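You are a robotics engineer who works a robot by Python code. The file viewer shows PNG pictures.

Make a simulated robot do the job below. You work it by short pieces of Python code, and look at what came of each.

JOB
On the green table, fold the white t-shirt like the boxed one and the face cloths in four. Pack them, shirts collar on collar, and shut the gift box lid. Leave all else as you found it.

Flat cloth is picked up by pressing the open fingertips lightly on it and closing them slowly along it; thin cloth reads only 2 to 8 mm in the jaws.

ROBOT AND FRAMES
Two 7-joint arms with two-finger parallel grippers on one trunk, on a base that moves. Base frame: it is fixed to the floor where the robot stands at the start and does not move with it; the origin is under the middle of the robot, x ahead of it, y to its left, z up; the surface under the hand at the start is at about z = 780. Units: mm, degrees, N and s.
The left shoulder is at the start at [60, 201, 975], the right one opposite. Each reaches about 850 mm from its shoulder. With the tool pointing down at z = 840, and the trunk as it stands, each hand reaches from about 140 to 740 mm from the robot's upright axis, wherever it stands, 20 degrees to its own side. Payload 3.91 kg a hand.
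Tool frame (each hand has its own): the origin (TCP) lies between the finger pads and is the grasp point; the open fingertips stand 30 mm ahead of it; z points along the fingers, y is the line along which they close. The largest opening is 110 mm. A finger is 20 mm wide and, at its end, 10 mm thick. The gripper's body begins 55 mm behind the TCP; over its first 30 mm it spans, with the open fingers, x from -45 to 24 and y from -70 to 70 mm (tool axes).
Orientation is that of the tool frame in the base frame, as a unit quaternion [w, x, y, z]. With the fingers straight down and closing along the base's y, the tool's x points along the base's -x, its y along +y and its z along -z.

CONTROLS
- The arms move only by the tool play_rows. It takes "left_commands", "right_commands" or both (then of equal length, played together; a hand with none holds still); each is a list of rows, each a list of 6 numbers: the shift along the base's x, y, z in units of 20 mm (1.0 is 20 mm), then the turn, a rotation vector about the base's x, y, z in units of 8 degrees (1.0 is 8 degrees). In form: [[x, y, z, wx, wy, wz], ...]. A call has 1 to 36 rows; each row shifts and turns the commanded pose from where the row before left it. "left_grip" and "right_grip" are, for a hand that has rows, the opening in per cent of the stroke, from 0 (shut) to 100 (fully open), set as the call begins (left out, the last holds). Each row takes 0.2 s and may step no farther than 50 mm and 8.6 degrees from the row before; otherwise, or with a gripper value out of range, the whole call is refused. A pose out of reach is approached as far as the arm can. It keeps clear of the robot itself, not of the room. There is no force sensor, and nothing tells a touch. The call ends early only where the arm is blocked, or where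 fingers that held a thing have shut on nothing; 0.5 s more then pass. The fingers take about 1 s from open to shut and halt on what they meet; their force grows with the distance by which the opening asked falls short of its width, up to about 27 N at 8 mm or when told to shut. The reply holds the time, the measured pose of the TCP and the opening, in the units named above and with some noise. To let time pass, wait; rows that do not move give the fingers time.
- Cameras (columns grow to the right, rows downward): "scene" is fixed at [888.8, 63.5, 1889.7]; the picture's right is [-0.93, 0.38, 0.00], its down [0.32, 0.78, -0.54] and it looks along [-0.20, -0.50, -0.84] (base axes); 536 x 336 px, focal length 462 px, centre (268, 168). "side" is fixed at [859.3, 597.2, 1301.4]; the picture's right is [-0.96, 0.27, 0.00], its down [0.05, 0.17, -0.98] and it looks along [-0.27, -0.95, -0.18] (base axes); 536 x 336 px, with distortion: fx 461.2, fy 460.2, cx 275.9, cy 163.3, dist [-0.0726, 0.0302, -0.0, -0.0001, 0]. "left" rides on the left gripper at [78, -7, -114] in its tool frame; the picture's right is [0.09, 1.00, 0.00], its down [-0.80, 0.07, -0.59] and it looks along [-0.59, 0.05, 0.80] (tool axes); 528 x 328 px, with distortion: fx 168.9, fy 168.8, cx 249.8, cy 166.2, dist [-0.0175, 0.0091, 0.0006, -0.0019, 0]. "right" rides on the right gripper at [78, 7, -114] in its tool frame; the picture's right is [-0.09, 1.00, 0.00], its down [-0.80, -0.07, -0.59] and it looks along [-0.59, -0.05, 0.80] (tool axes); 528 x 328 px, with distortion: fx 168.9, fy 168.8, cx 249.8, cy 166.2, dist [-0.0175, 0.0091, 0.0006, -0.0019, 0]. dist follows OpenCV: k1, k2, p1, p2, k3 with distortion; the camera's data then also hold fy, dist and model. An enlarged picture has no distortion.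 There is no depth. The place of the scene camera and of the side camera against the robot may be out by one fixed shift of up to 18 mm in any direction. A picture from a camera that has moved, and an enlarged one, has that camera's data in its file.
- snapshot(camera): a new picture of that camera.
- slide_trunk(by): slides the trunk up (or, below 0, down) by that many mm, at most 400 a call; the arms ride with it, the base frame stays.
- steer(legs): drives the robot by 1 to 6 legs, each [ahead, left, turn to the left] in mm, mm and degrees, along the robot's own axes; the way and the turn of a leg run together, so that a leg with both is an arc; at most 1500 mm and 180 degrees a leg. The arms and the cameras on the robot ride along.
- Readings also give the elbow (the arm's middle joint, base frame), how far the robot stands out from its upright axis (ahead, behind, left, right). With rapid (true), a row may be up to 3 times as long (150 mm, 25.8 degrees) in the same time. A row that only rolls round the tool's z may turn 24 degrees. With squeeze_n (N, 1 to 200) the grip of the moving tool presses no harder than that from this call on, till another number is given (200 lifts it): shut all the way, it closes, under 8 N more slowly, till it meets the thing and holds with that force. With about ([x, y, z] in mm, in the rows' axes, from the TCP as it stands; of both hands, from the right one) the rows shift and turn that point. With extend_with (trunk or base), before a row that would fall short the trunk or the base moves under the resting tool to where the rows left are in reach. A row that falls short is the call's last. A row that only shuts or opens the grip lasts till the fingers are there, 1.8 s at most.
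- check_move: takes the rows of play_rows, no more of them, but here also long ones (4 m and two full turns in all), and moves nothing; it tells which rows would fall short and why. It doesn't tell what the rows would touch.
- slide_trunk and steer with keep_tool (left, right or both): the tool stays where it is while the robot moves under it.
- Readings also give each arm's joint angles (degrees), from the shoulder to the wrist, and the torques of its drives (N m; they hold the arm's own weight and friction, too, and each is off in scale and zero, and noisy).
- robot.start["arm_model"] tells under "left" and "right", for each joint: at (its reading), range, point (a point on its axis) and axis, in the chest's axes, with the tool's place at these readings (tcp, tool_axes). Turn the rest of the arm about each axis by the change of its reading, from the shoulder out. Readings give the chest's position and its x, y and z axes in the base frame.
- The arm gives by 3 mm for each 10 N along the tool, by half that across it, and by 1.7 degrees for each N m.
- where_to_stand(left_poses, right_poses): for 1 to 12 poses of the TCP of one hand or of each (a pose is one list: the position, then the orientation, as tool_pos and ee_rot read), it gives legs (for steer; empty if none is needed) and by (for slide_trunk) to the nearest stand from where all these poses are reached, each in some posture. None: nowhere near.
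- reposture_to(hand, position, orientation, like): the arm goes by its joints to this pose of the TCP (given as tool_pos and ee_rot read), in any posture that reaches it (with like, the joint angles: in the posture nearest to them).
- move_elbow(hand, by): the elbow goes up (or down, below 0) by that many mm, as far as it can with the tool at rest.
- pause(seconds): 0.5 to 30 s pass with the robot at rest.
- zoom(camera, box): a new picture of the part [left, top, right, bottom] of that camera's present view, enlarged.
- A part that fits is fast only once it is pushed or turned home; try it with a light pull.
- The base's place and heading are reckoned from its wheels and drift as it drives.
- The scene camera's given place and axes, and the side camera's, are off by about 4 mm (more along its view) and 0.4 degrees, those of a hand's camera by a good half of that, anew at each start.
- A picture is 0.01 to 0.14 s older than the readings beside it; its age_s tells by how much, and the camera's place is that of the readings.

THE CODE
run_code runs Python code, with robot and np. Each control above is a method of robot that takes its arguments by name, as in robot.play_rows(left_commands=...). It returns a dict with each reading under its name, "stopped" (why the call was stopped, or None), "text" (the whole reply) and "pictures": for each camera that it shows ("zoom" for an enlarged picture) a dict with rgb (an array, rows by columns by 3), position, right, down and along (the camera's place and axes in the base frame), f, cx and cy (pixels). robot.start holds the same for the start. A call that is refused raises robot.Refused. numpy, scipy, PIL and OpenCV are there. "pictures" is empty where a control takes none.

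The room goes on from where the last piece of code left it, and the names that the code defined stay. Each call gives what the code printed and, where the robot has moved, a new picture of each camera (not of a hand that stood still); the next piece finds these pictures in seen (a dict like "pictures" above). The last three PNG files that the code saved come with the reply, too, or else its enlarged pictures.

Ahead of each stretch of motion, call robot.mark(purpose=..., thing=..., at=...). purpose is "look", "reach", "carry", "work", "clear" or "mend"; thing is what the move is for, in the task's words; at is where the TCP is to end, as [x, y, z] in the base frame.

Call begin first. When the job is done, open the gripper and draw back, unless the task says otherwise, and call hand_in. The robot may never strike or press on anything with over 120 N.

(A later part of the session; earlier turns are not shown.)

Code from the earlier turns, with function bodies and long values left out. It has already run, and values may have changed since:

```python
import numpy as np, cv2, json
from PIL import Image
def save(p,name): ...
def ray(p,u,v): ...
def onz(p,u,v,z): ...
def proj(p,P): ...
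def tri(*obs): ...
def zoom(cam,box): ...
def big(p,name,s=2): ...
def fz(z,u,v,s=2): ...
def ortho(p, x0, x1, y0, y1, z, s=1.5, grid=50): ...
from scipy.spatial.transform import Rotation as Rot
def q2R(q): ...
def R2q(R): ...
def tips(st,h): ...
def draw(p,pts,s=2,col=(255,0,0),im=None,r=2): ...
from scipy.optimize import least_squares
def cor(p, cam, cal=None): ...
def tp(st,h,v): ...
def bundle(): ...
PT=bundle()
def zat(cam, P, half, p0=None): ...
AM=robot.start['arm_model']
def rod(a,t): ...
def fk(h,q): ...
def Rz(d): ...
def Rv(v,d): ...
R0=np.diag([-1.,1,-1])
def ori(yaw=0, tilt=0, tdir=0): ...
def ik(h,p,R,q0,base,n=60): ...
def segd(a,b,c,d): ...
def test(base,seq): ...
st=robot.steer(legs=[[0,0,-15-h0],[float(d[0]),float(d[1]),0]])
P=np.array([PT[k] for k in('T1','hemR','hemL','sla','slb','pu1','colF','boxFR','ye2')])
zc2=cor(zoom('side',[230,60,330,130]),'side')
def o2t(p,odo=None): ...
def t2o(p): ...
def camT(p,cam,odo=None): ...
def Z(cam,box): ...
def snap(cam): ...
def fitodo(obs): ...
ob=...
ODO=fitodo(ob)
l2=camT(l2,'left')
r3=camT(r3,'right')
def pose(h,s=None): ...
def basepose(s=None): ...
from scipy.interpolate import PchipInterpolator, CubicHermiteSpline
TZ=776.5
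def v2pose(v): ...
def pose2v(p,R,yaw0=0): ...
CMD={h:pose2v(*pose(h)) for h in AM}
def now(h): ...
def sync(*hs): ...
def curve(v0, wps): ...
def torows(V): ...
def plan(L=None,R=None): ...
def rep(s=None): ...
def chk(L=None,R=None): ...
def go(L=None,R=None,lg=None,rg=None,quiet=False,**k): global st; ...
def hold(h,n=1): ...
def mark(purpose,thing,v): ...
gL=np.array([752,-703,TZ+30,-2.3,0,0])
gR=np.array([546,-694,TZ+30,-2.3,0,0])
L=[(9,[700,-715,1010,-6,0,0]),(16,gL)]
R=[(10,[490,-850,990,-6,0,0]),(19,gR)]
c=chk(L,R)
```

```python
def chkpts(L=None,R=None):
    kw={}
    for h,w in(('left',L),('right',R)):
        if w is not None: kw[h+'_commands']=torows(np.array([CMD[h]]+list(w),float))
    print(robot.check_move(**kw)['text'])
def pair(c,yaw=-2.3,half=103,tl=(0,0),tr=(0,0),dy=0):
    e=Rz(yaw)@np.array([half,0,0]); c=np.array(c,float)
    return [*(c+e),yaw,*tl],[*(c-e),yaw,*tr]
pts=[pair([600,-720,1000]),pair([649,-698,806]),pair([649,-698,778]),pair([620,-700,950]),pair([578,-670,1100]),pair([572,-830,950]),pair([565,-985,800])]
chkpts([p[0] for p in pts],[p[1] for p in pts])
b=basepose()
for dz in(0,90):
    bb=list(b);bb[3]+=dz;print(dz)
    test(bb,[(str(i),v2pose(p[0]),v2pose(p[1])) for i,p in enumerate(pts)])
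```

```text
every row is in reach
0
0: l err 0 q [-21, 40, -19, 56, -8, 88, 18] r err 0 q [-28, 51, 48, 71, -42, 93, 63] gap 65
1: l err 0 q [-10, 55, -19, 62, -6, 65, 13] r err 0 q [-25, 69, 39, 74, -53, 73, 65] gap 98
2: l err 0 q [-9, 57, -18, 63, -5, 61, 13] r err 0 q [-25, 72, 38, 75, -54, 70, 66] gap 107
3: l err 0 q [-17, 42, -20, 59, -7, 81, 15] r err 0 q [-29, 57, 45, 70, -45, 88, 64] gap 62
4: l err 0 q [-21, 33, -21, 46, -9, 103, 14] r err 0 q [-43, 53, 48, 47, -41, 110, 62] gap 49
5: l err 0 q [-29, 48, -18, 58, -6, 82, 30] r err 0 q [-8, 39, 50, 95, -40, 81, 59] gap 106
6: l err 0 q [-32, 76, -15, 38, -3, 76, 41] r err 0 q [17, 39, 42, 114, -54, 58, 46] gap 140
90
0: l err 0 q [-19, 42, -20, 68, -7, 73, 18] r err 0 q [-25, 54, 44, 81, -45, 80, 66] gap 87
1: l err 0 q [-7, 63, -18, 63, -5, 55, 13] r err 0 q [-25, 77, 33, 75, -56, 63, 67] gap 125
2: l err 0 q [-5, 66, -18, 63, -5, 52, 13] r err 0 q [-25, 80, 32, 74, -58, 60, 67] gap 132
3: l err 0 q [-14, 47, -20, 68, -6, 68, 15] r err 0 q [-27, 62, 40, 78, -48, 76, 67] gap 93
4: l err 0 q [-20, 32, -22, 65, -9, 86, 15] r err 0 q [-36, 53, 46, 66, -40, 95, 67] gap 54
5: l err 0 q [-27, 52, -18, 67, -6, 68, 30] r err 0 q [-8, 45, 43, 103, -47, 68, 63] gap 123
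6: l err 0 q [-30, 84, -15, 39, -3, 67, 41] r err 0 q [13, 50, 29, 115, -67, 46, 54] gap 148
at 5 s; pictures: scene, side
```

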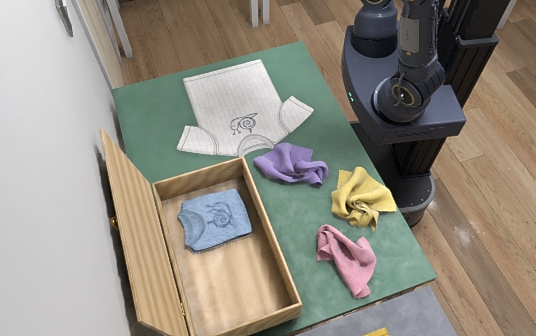

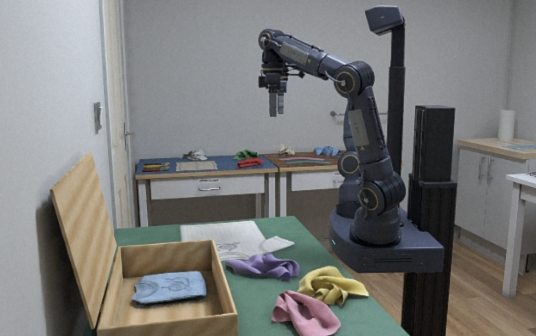

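```python
gL=np.array([752,-703,TZ+28,-2.3,0,0]); gR=np.array([546,-694,TZ+28,-2.3,0,0])
mark('reach','white t-shirt',gL)
go([(9,[700,-715,1000,-6,0,0]),(17,gL)],[(11,[490,-850,960,-6,0,0]),(20,gR)],lg=36,rg=36)
print(st['left_elbow'],st['right_elbow'])
a=Z('left',[160,110,360,234]);b=Z('right',[140,110,340,234]);big(a,'a.png');big(b,'b.png')
```

```text
l tip [751.2, -701.4, 804.9, -2.3, -0.1, -0.1] off [-0.8, 1.6, 0.4] w 35.7 q [-9, 54, -17, 63, -7, 64, 14] tq [-7.04, -18.44, 0.36, -6.2]
r tip [545.1, -693.1, 805.3, -2.3, -0.1, -0.2] off [-0.9, 0.9, 0.8] w 35.7 q [-30, 66, 32, 75, -46, 69, 62] tq [-6.64, -19.95, 4.65, -3.95]
t 10.5 chest z 974.0 stopped None
[483.0, -634.0, 1178.0] [397.0, -956.0, 1154.0]
at 10 s; pictures: scene, right, left, side, a.png, b.png
```

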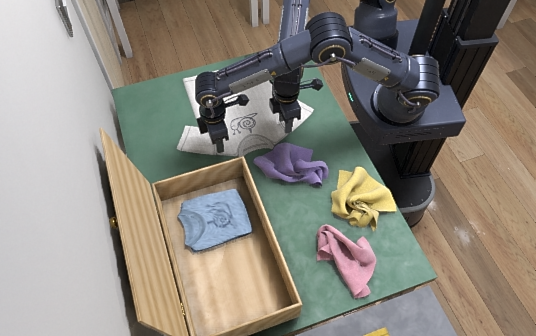

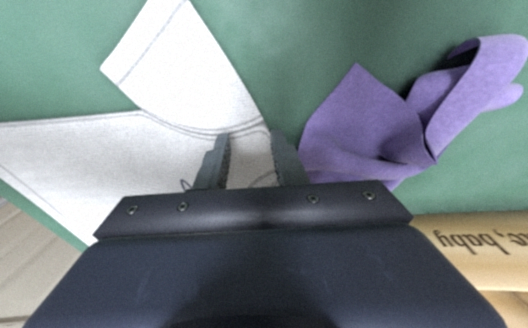

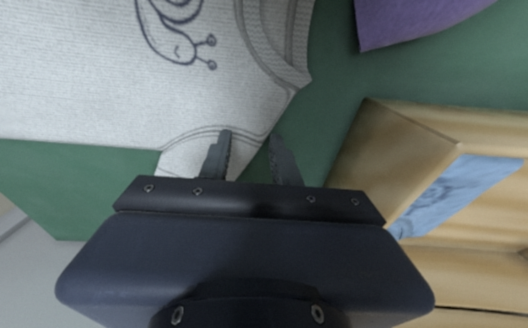

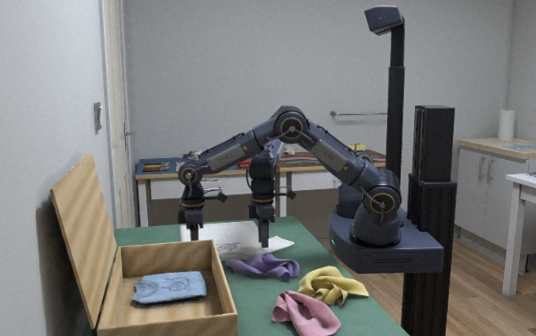

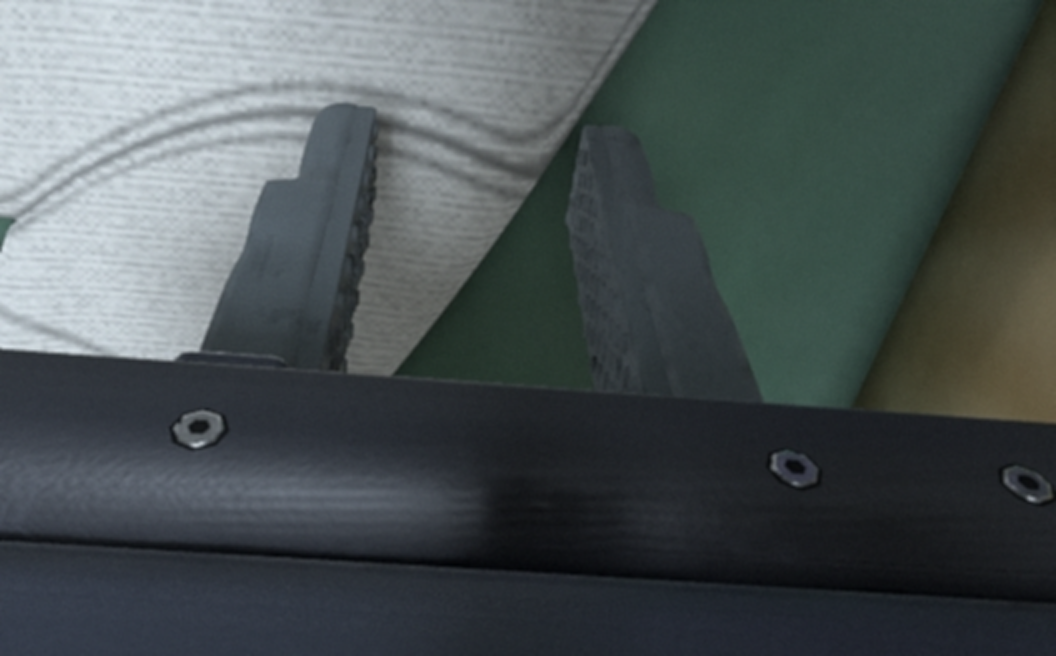

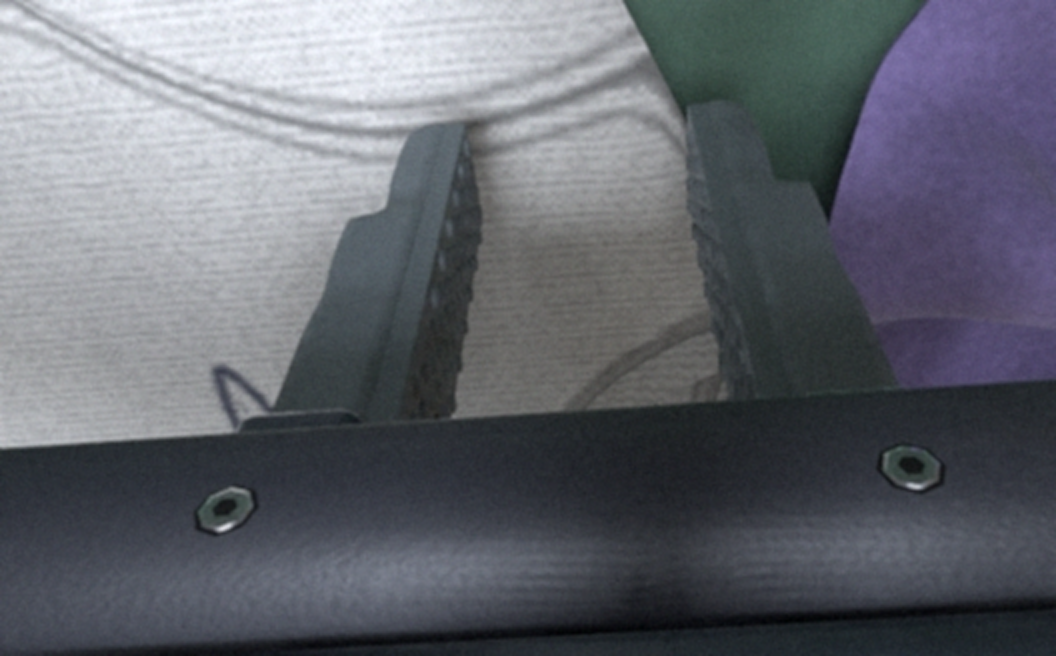

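```python
def foot(v,w):
    p,R=v2pose(v); return [np.array([p+R@np.array([sx*10,sy*(w/2+t),30]) for sx,t in((-1,0),(1,0),(1,10),(-1,10))]) for sy in(-1,1)]
def ov(p,v,w,s=2,im=None,col=(255,0,0)):
    if im is None: im=cv2.resize(p['rgb'],None,fx=s,fy=s,interpolation=cv2.INTER_CUBIC)
    for F in foot(v,w): cv2.polylines(im,[np.round((proj(p,F)+.5)*s-.5).astype(np.int32)],True,col,1,cv2.LINE_AA)
    return im
a=Z('left',[150,10,410,172]);b=Z('right',[90,10,390,196])
for p,h,n in((a,'left','a.png'),(b,'right','b.png')):
    v=now(h);v[2]=781; Image.fromarray(ov(p,v,36)).save(n)
big(Z('side',[240,225,300,263]),'c.png')
```

```text
at 10 s; pictures: a.png, b.png, c.png
```

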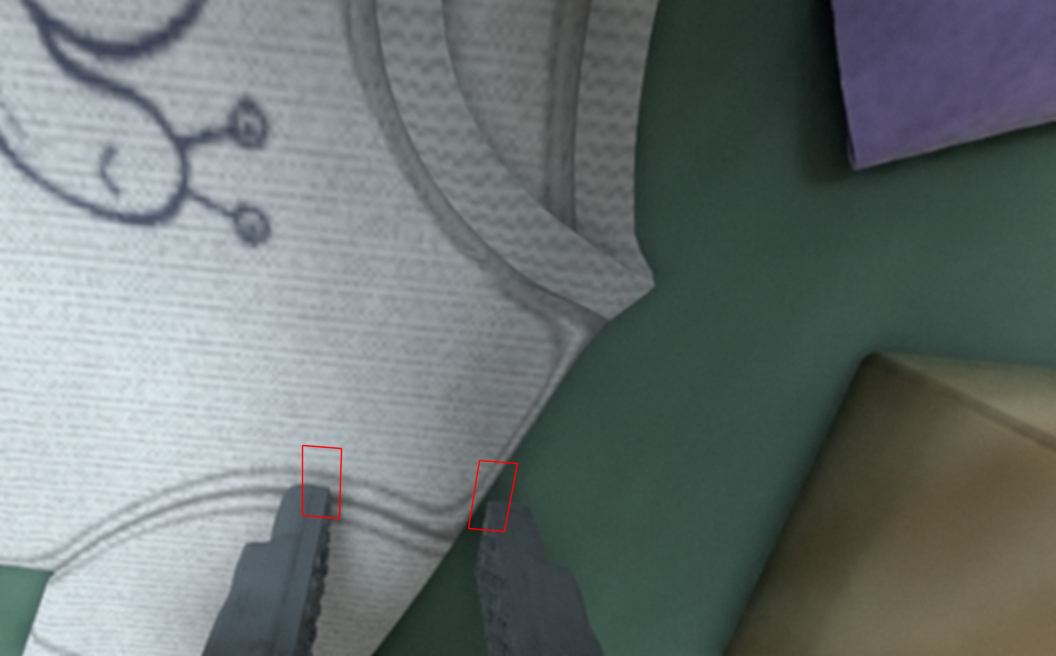

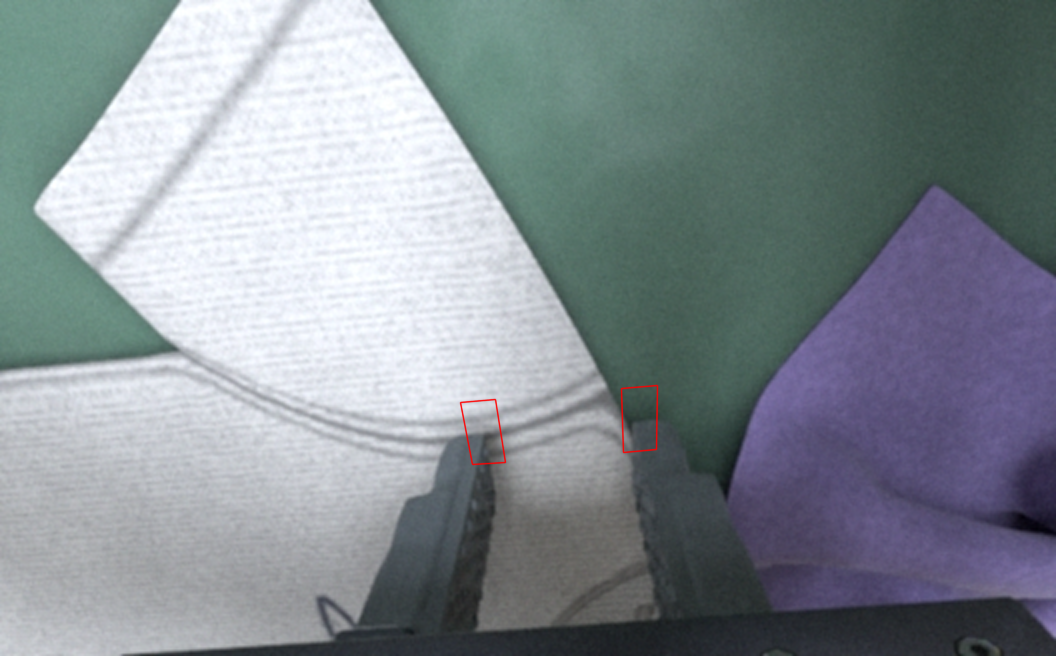

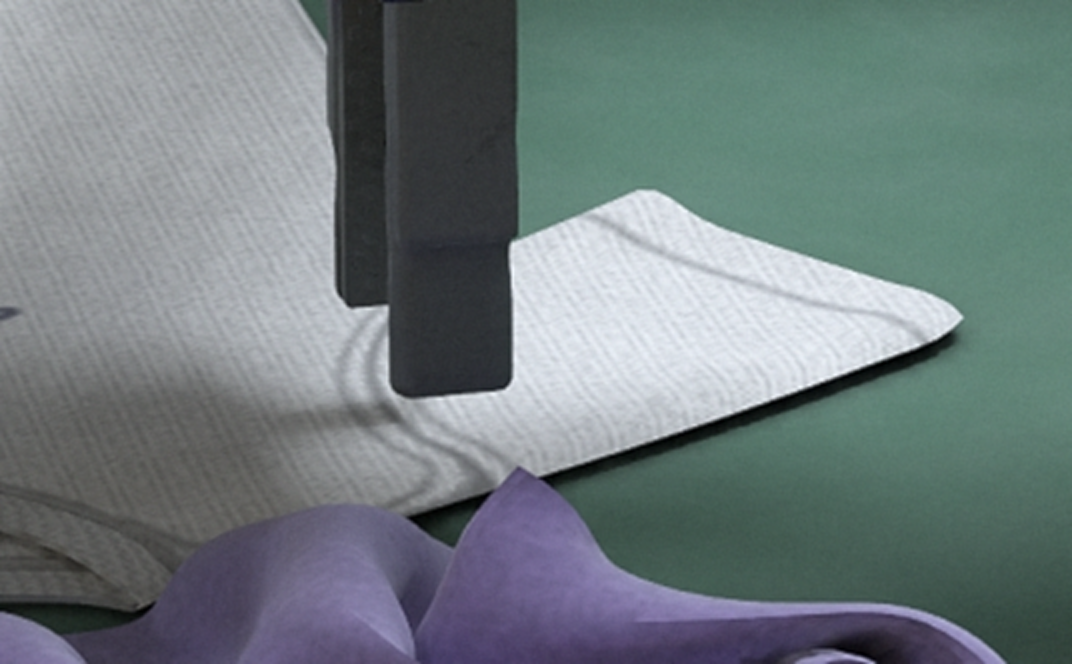

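```python
def at(h,**k):
    v=CMD[h].copy()
    for n,x in k.items():
        i={'x':0,'y':1,'z':2,'yaw':3,'tx':4,'ty':5}[n.lstrip('d')]
        v[i]=v[i]+x if n[0]=='d' else x
    return v
def force(h,s,s0):
    # change of the force on the tip, from the drives' torques
    b=basepose(s);t,R,pts,ax=fk(h,s[h+'_joint angles']);J=np.cross(ax,t+30*R[:,2]-pts)/1000
    d=np.array(s[h+'_joint torques'])-np.array(s0[h+'_joint torques'])
    return (Rz(b[2])@np.linalg.lstsq(J,-d,rcond=None)[0]).round(1)
s0=st
mark('reach','white t-shirt',at('left',z=778))
go([(4,at('left',dy=-4,z=779.5))],[(4,at('right',dy=-4,z=779.5))])
print(force('left',st,s0),force('right',st,s0))
```

```text
l tip [751.6, -705.2, 782.0, -2.3, -0.0, -0.1] off [-0.4, 1.8, 2.5] w 35.7 q [-9, 56, -17, 64, -7, 61, 14] tq [-6.32, -16.85, 0.89, -4.74]
r tip [544.9, -696.5, 782.1, -2.3, -0.1, -0.2] off [-1.1, 1.5, 2.6] w 35.7 q [-28, 68, 31, 76, -48, 66, 63] tq [-6.26, -18.79, 4.01, -3.38]
t 11.6 chest z 975.0 stopped None
[0.9 0.3 3.1] [0.3 0.5 2.4]
at 12 s; pictures: scene, right, left, side
```

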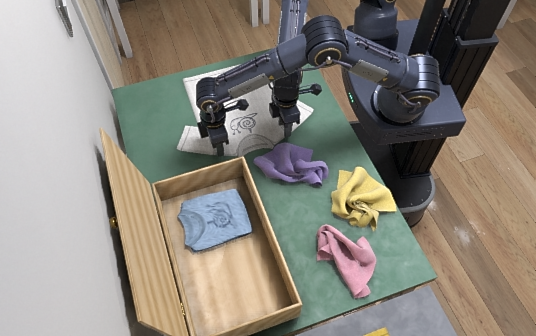

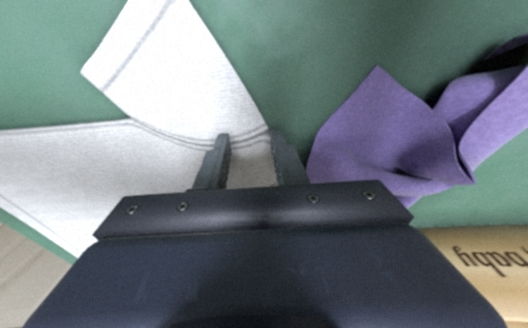

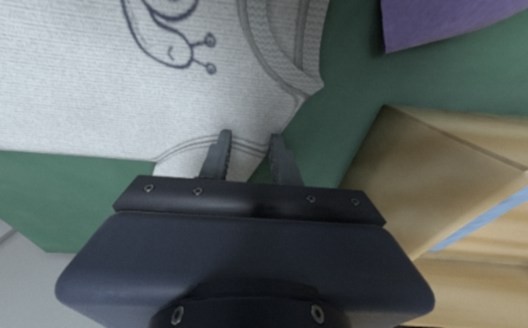

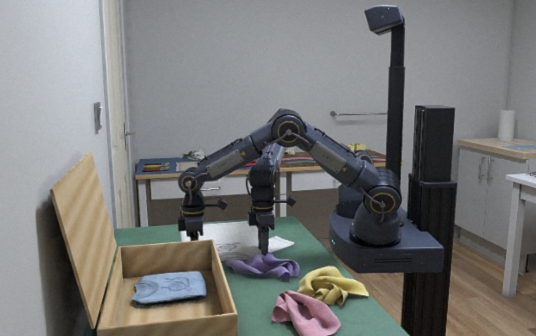

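```python
a=Z('left',[200,115,300,177]);b=Z('right',[200,115,300,177]);c=Z('side',[225,220,315,276]);d=Z('scene',[250,100,340,156])
Image.fromarray(np.vstack([np.hstack([a['rgb'],b['rgb']]),np.hstack([c['rgb'][:,:528],d['rgb'][:,:528]])])).save('a.png')
big(c,'b.png')
```

```text
Traceback (most recent call last):
  File "code21", line 3, in <module>
    Image.fromarray(np.vstack([np.hstack([a['rgb'],b['rgb']]),np.hstack([c['rgb'][:,:528],d['rgb'][:,:528]])])).save('a.png')
                                                              ~~~~~~~~~^^^^^^^^^^^^^^^^^^^^^^^^^^^^^^^^^^^^^
ValueError: all the input array dimensions except for the concatenation axis must match exactly, but along dimension 0, the array at index 0 has size 332 and the array at index 1 has size 336
at 12 s; pictures: 043_zoom.png, 044_zoom.png, 045_zoom.png
```

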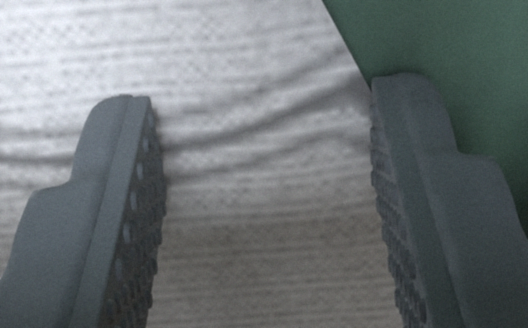

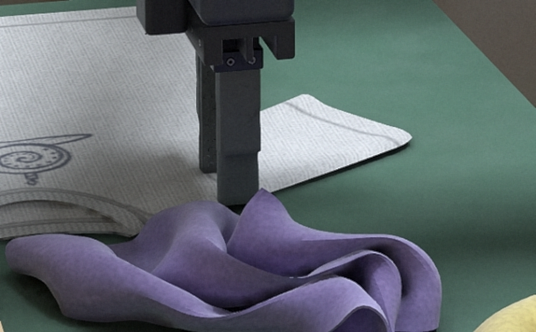

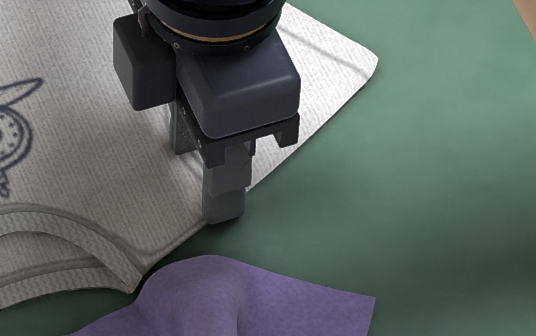

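```python
def tile(ps,name,cols=2,s=1):
    ims=[(p['rgb'] if isinstance(p,dict) else p) for p in ps]; H=max(i.shape[0] for i in ims);W=max(i.shape[1] for i in ims)
    ims=[np.pad(i,((0,H-i.shape[0]),(0,W-i.shape[1]),(0,0))) for i in ims]
    while len(ims)%cols: ims.append(np.zeros_like(ims[0]))
    big(np.vstack([np.hstack(ims[i:i+cols]) for i in range(0,len(ims),cols)]),name,s)
s1=st
go([(1,at('left',dz=-3.5))],[(1,at('right',dz=-3.5))])
print(force('left',st,s0),force('right',st,s0))
tile([Z('left',[200,115,300,177]),Z('right',[200,115,300,177]),Z('side',[225,220,315,276]),Z('scene',[175,110,265,166])],'a.png')
```

```text
l tip [751.7, -705.3, 781.6, -2.3, 0.1, -0.3] off [-0.3, 1.7, 5.6] w 35.4 q [-9, 56, -17, 64, -7, 61, 14] tq [-5.58, -13.18, 0.91, -3.8]
r tip [545.0, -696.5, 781.5, -2.3, 0.1, -0.2] off [-1.0, 1.5, 5.5] w 35.7 q [-28, 68, 31, 76, -48, 66, 63] tq [-5.64, -13.24, 2.41, -1.98]
t 12.1 chest z 975.2 stopped None
[-1.3  1.6 10.7] [-0.8 -2.  14.2]
at 12 s; pictures: scene, side, a.png
```

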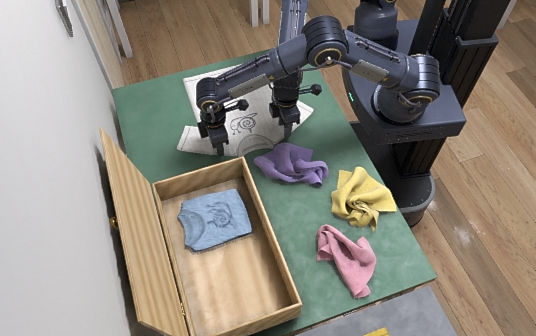

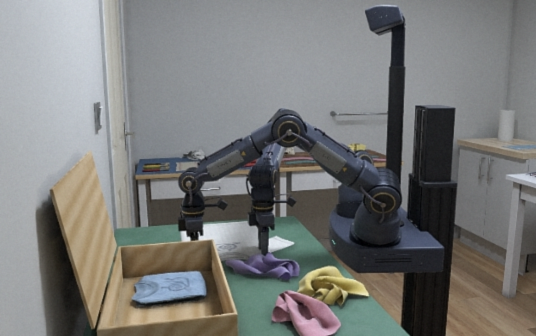

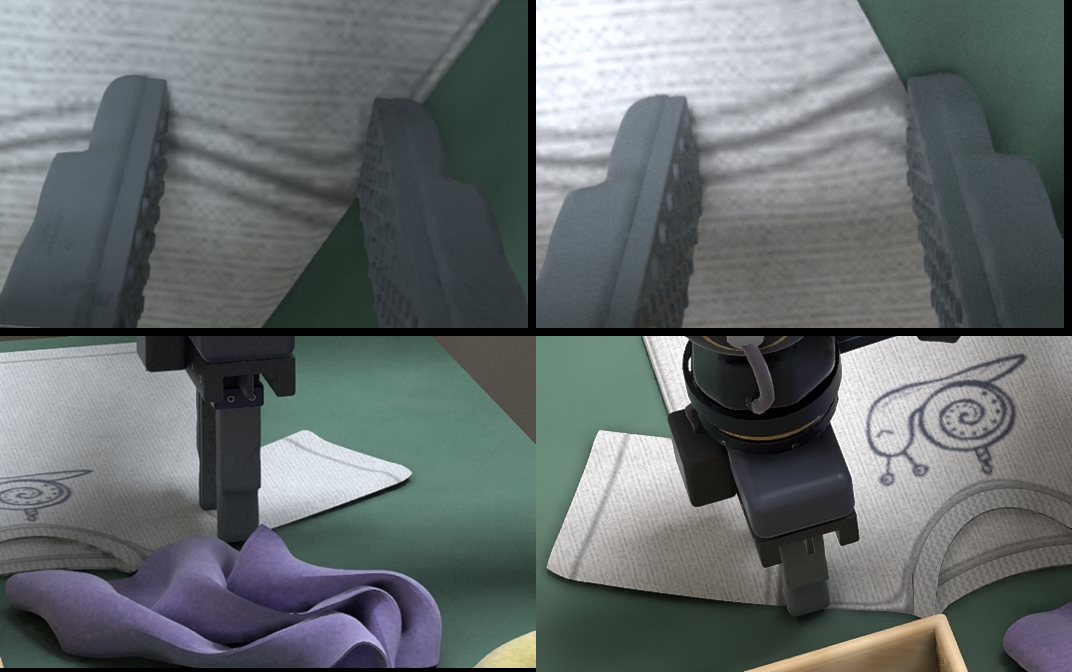

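```python
mark('work','white t-shirt',at('left'))
go([(1,at('left',dz=2)),(10,at('left',dz=2))],[(1,at('right',dz=2)),(10,at('right',dz=2))],lg=0,rg=0,squeeze_n=7)
print(force('left',st,s0),force('right',st,s0))
tile([Z('left',[190,100,310,175]),Z('right',[190,100,310,175]),Z('side',[225,220,315,276]),Z('scene',[175,110,265,166])],'a.png')
```

```text
l tip [751.5, -706.6, 781.9, -2.3, 0.1, -0.3] off [-0.5, 0.4, 3.9] w 4.8 q [-9, 56, -17, 64, -7, 61, 14] tq [-4.9, -15.67, -0.18, -4.32]
r tip [545.5, -697.3, 781.7, -2.5, 0.1, -0.5] off [-0.5, 0.7, 3.7] w 5.8 q [-28, 68, 31, 76, -48, 66, 64] tq [-6.06, -16.14, 3.7, -2.71]
t 14.7 chest z 974.9 stopped None
[-0.  -1.4  6. ] [-0.3 -1.4  8. ]
at 15 s; pictures: scene, right, left, side, a.png
```

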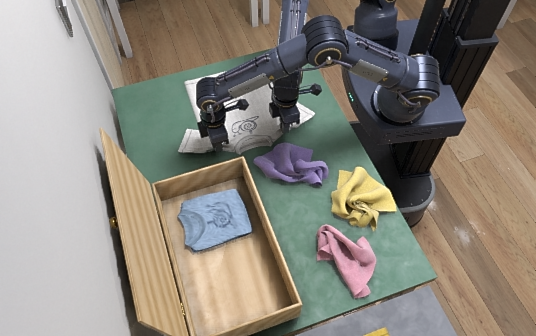

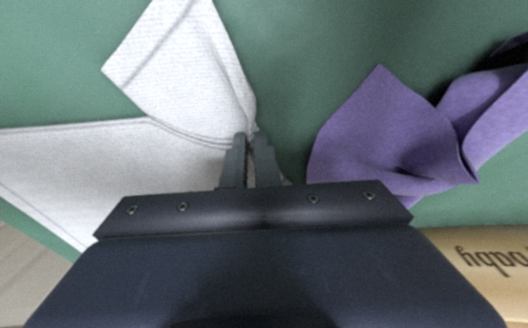

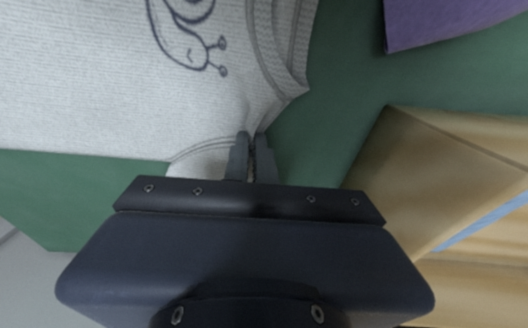

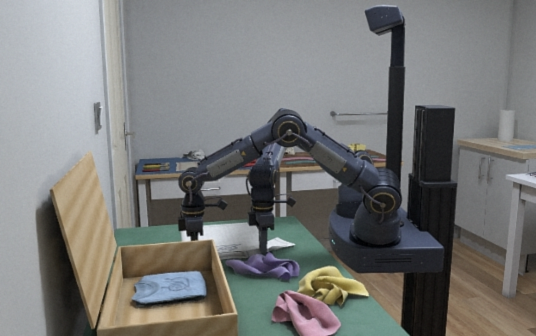

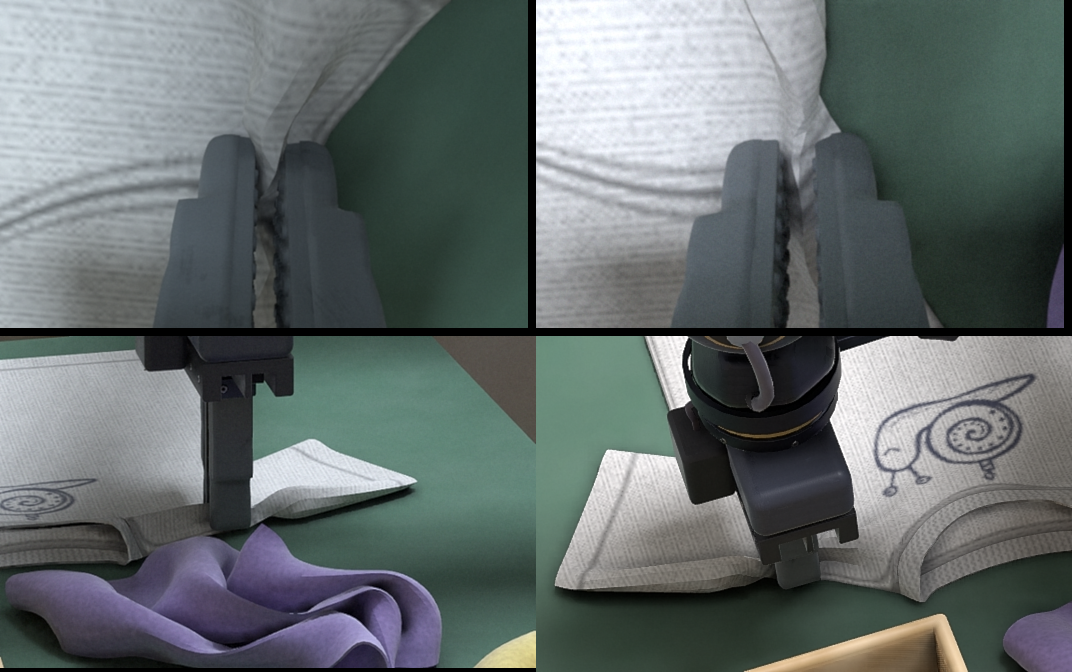

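```python
c0=(CMD['left'][:3]+CMD['right'][:3])/2;print(c0)
w=[(3,pair([647,-704,812],half=103.5)),(9,pair([620,-695,950],half=103.5,tr=(0,6))),(16,pair([580,-672,1080],half=103.5,tr=(0,12)))]
L=[(t,p[0]) for t,p in w];R=[(t,p[1]) for t,p in w]
chk(L,R)
mark('work','white t-shirt',L[-1][1])
go(L,R,lg=0,rg=0,squeeze_n=200)
big(Z('side',[150,120,370,290]),'a.png')
```

```text
[ 649.  -702.5  778. ]
left_commands 16 max step 26.5 0.0
right_commands 16 max step 26.4 1.3
every row is in reach
l tip [682.6, -674.7, 1080.8, -2.3, -0.1, -0.1] off [-0.8, 1.4, 0.8] w 4.4 q [-20, 32, -18, 51, -11, 100, 15] tq [-5.41, -13.25, 0.67, -6.6]
r tip [476.0, -666.3, 1081.6, -2.4, -0.0, 11.7] off [-0.6, 1.6, 1.6] w 5.4 q [-34, 46, 46, 62, -31, 93, 62] tq [-5.37, -15.0, 4.03, -4.85]
t 19.0 chest z 973.9 stopped None
at 19 s; pictures: scene, right, left, side, a.png
```

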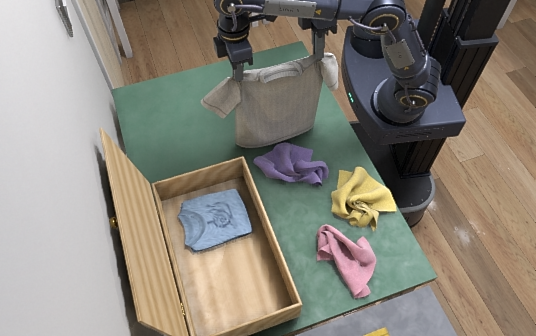

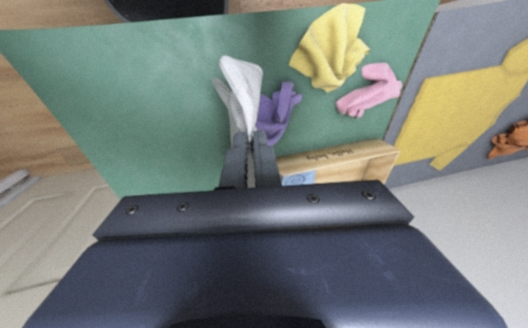

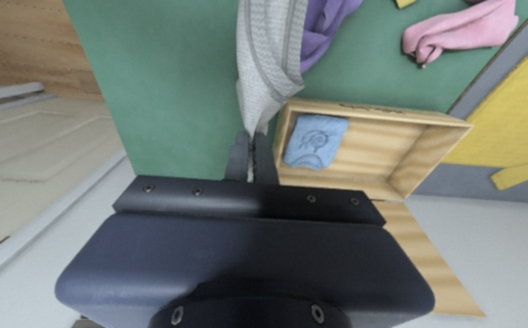

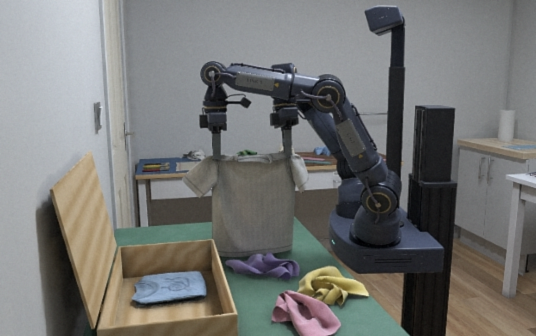

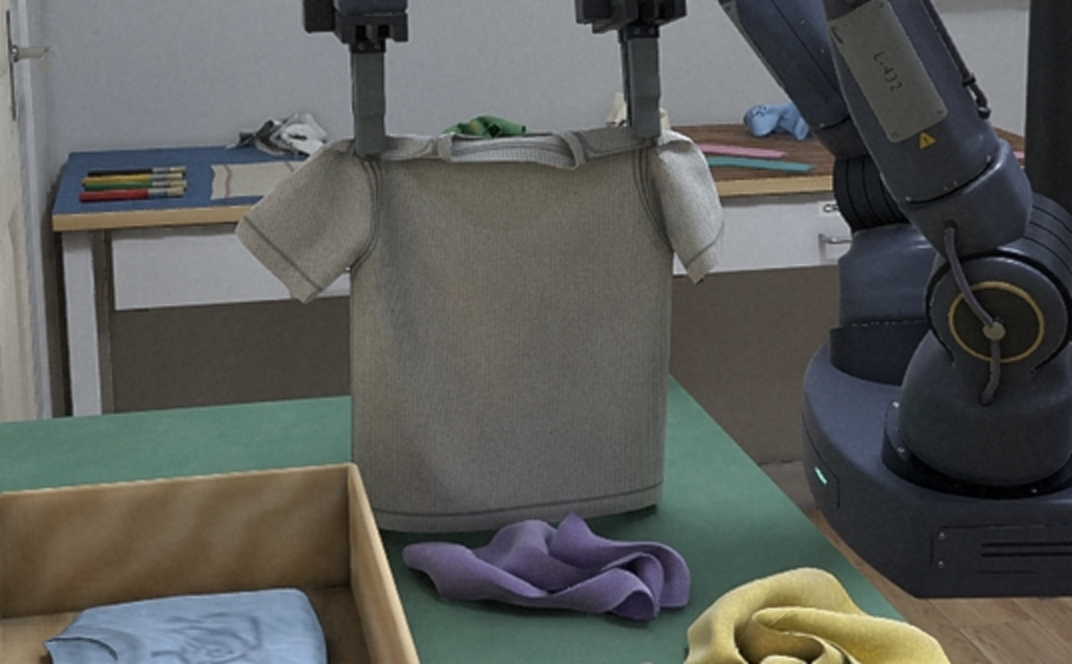

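```python
a=Z('side',[205,215,305,278]);b=Z('scene',[225,100,335,169]);c=Z('right',[180,40,310,140]);d=Z('left',[200,0,350,140])
tile([a,b,c,d],'a.png',s=1.5)
```

```text
at 21 s; pictures: a.png
```

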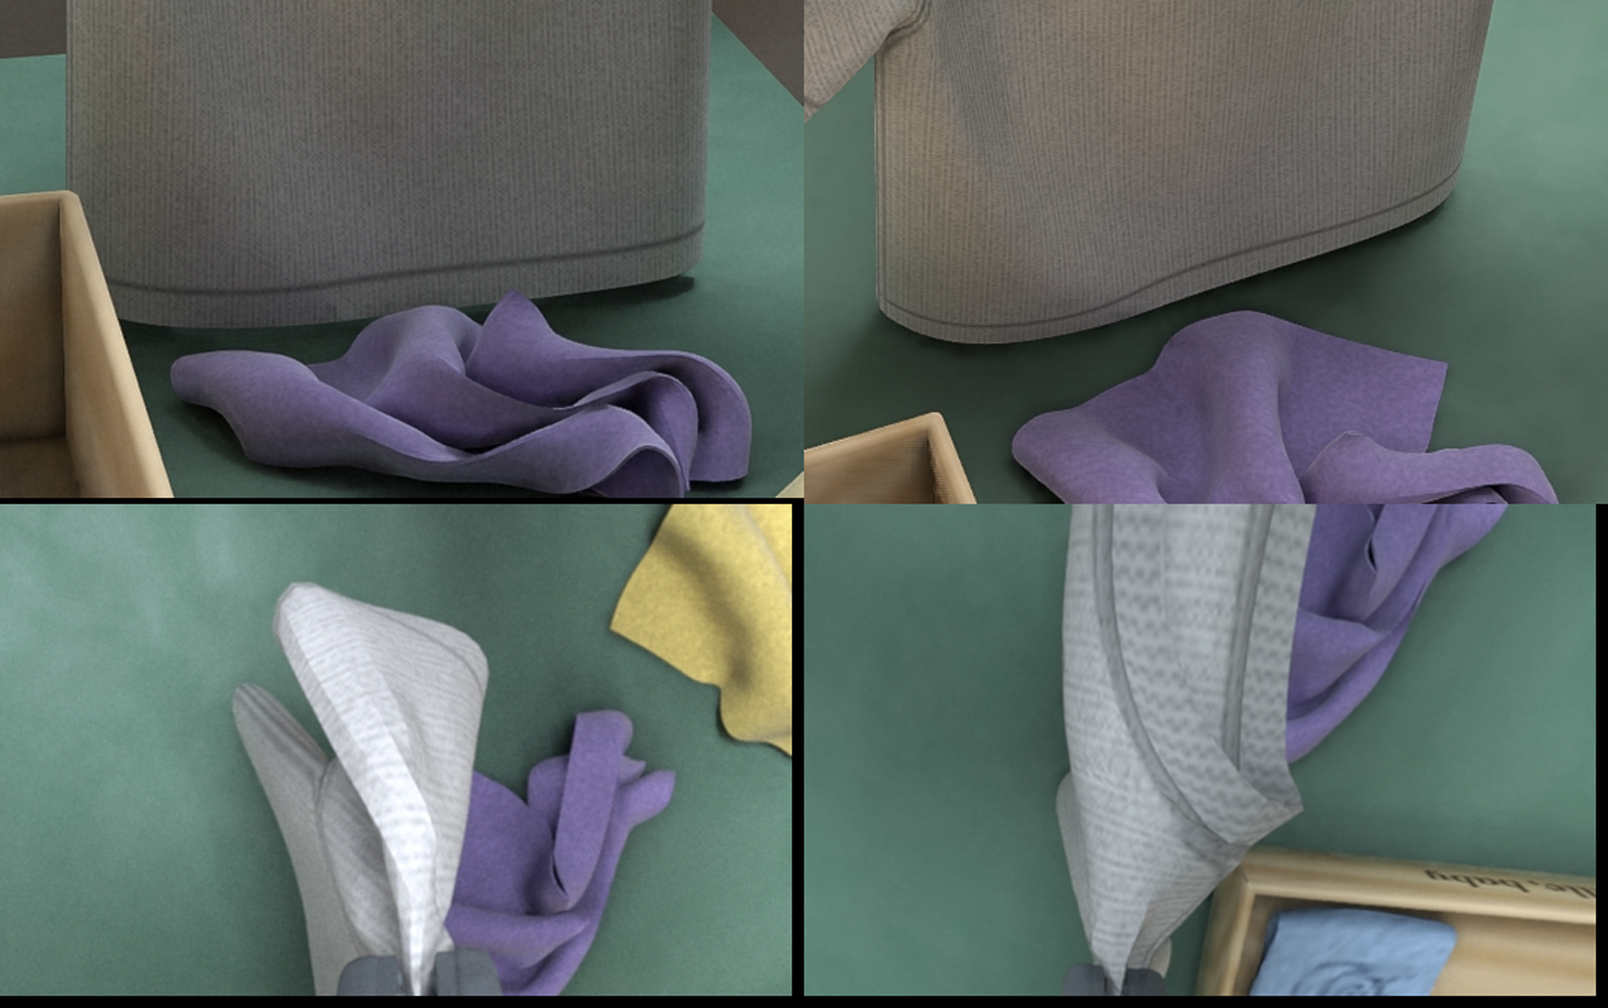

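```python
def cx(y): return 580+(y+672)*np.tan(np.radians(2.3))
w=[(2,-697,1066,0,0,12),(4,-733,1038,0,2,14),(8,-803,972,2,6,18),(12,-880,888,5,11,24),(16,-943,820,8,16,30),(19,-962,800,8,18,32)]
w=[(t,pair([cx(y),y,z],half=103.5,tl=(a,b),tr=(0,c))) for t,y,z,a,b,c in w]
L=[(t,p[0]) for t,p in w];R=[(t,p[1]) for t,p in w]
c=chk(L,R)
q0={h:np.array(st[h+'_joint angles']) for h in AM}
test(basepose(),[(str(t),v2pose(p[0]),v2pose(p[1])) for t,p in w])
if 'every row' in c['text']:
    mark('work','white t-shirt',L[-1][1])
    go(L,R)
    big(Z('scene',[160,40,340,170]),'a.png');big(Z('side',[150,180,330,290]),'b.png')
```

```text
left_commands 19 max step 30.1 1.7
right_commands 19 max step 30.3 1.7
every row is in reach
2: l err 0 q [-21, 34, -17, 52, -10, 98, 18] r err 0 q [-29, 43, 47, 69, -30, 89, 61] gap 103
4: l err 0 q [-24, 38, -17, 54, -11, 94, 22] r err 0 q [-20, 39, 49, 79, -28, 82, 58] gap 118
8: l err 0 q [-30, 46, -17, 57, -13, 86, 31] r err 0 q [-2, 34, 51, 96, -26, 68, 48] gap 142
12: l err 0 q [-34, 60, -18, 53, -15, 80, 40] r err 0 q [18, 34, 51, 109, -25, 54, 33] gap 157
16: l err 0 q [-37, 76, -19, 40, -16, 82, 46] r err 0 q [33, 41, 49, 111, -27, 48, 18] gap 160
19: l err 0 q [-37, 83, -19, 30, -16, 87, 46] r err 0 q [38, 44, 48, 110, -27, 48, 13] gap 160
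l tip [671.9, -964.7, 800.6, -2.3, 8.0, 17.9] off [0.1, 1.5, 0.6] w 4.4 q [-37, 81, -19, 33, -16, 85, 47] tq [-6.65, -22.83, -0.85, -6.52]
r tip [464.4, -956.8, 800.7, -2.2, -0.1, 31.7] off [-0.5, 1.0, 0.7] w 5.1 q [37, 43, 48, 111, -26, 48, 13] tq [-5.66, -14.32, 5.21, -2.24]
t 26.1 chest z 974.0 stopped None
at 26 s; pictures: scene, right, left, side, a.png, b.png
```

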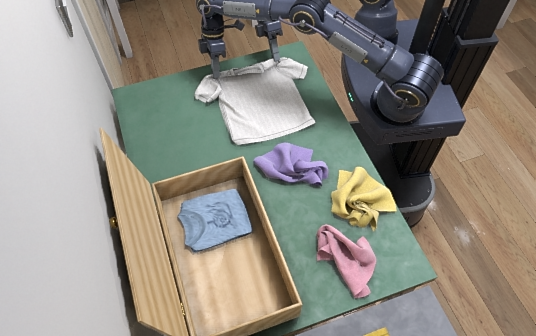

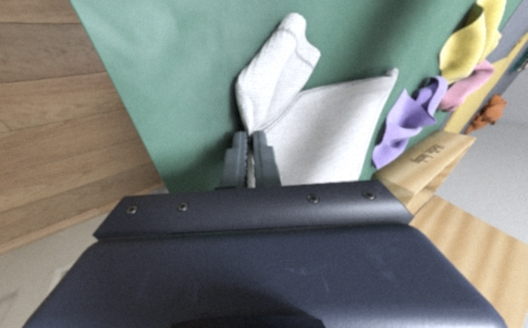

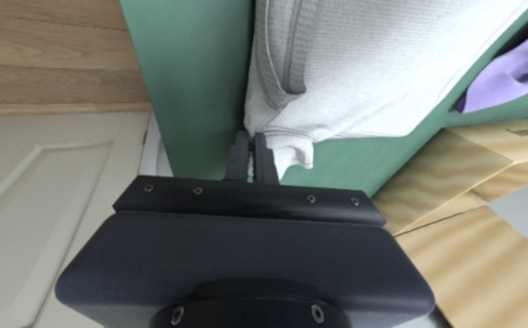

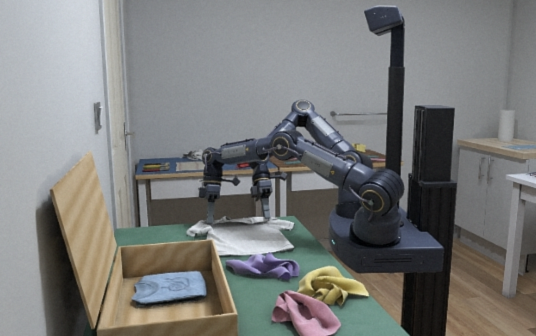

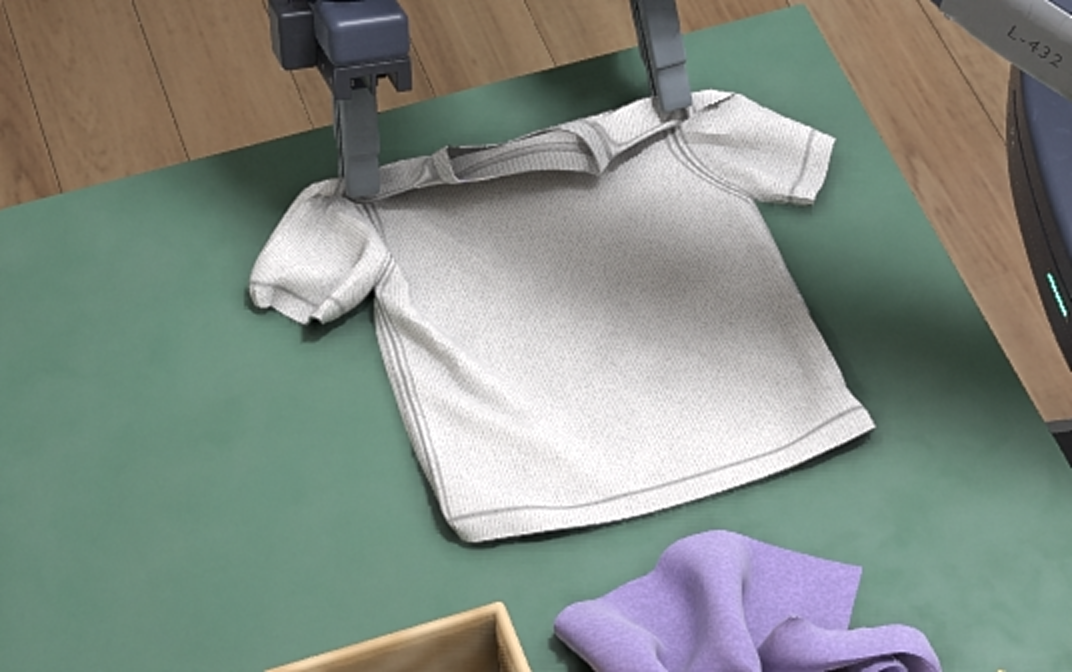

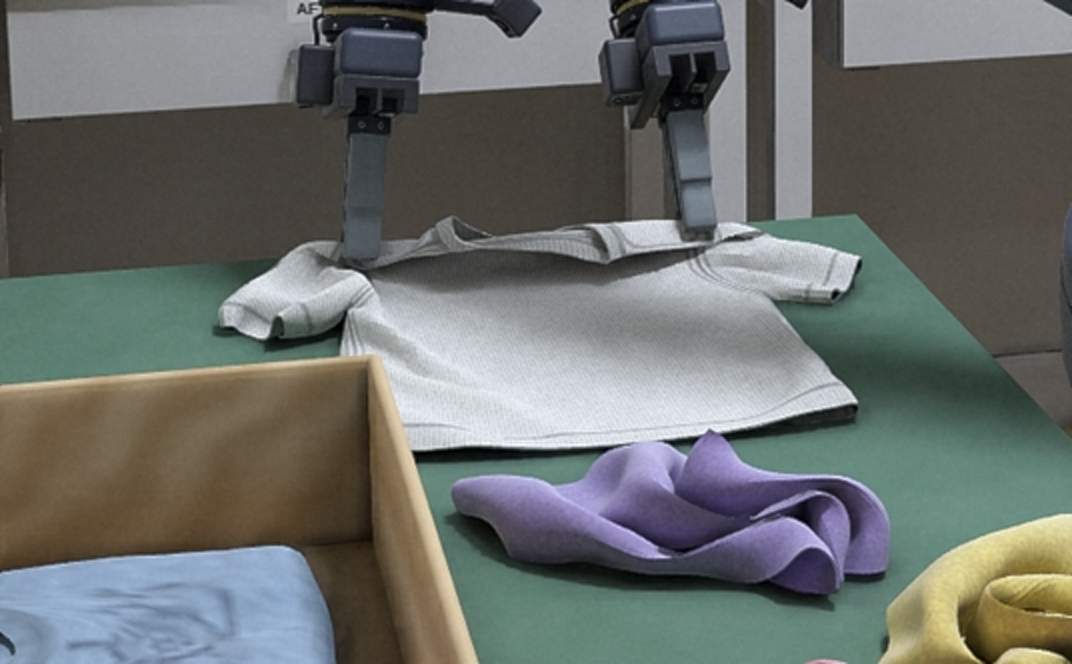

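```python
L=[(3,at('left',dz=-4)),(7,at('left',dy=-45,dz=-3,ty=5)),(11,at('left',dy=-62,dz=50,dx=-10,ty=-4,tx=10))]
R=[(3,at('right',dz=-4)),(7,at('right',dy=-45,dz=-3,ty=18)),(11,at('right',dy=-62,dz=50,ty=5))]
c=chk(L,R)
if 'every row' in c['text']:
    mark('clear','white t-shirt',L[-1][1])
    go(L,R,lg=44,rg=44)
    big(Z('scene',[160,40,340,170]),'a.png');big(Z('side',[150,180,330,290]),'b.png')
```

```text
left_commands 11 max step 18.3 4.3
right_commands 11 max step 18.2 4.6
every row is in reach
l tip [660.9, -1026.8, 850.7, -2.2, 10.1, -3.7] off [-0.9, 1.4, 0.7] w 44.2 q [-38, 69, -13, 45, -11, 67, 48] tq [-6.28, -20.91, -0.06, -7.11]
r tip [464.0, -1019.2, 851.4, -2.1, 0.2, 5.0] off [-1.0, 0.7, 1.4] w 44.2 q [23, 28, 41, 110, -38, 60, 26] tq [-5.05, -12.56, 4.39, -4.39]
t 28.8 chest z 973.7 stopped None
at 29 s; pictures: scene, right, left, side, a.png, b.png
```

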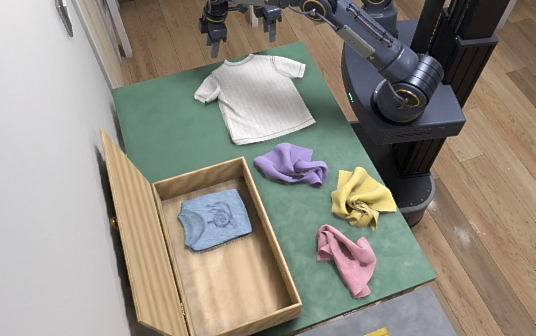

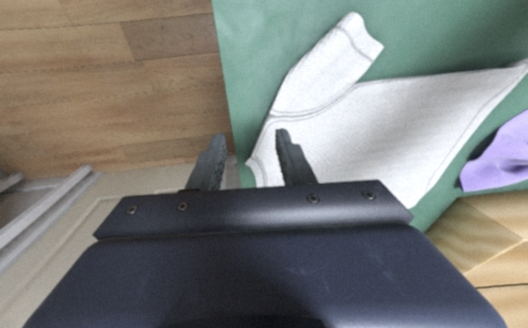

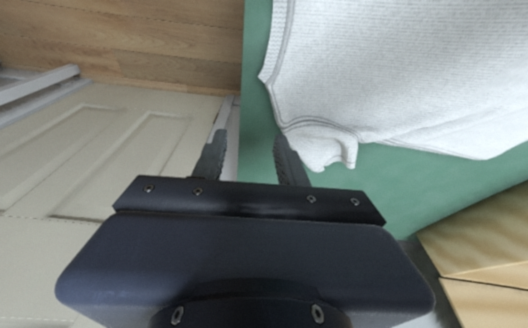

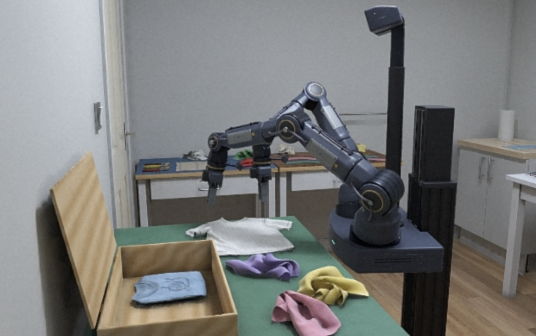

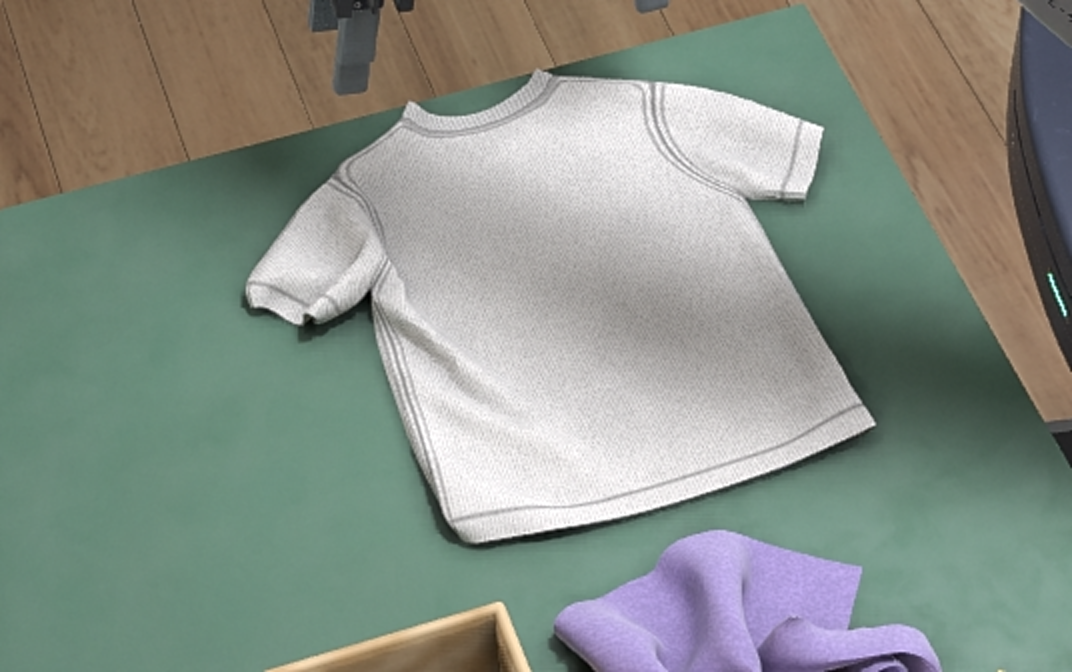

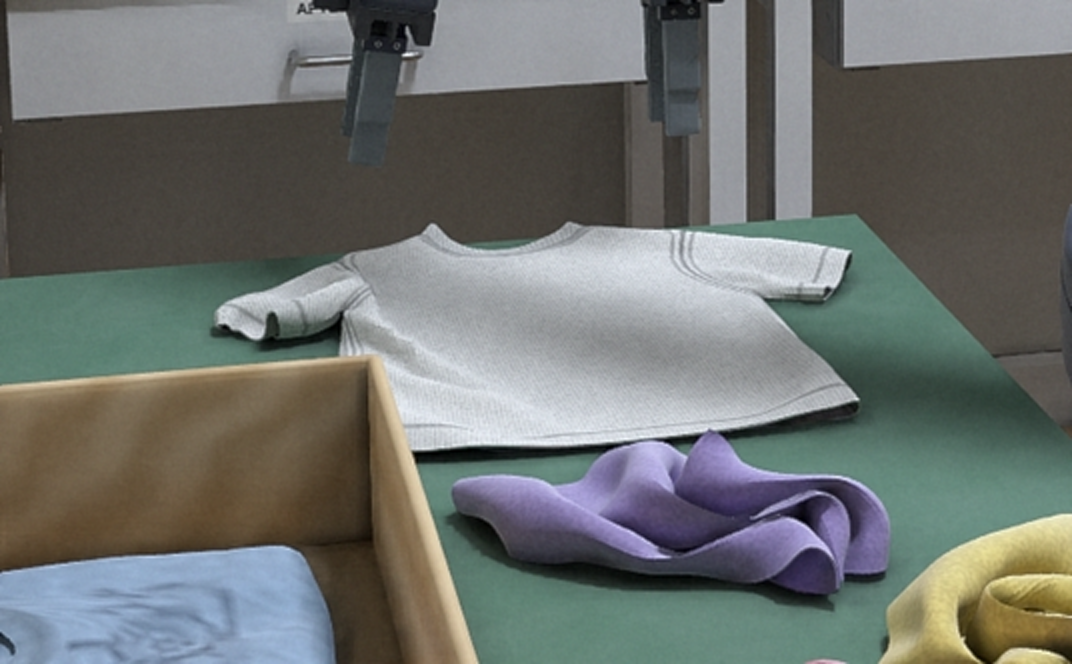

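```python
p=Z('scene',[180,45,330,155])
Image.fromarray(ortho(p,330,830,-1070,-620,784,s=2)).save('a.png')
big(Z('scene',[188,65,248,150]),'b.png');big(Z('left',[260,20,528,190]),'c.png')
```

```text
at 29 s; pictures: a.png, b.png, c.png
```

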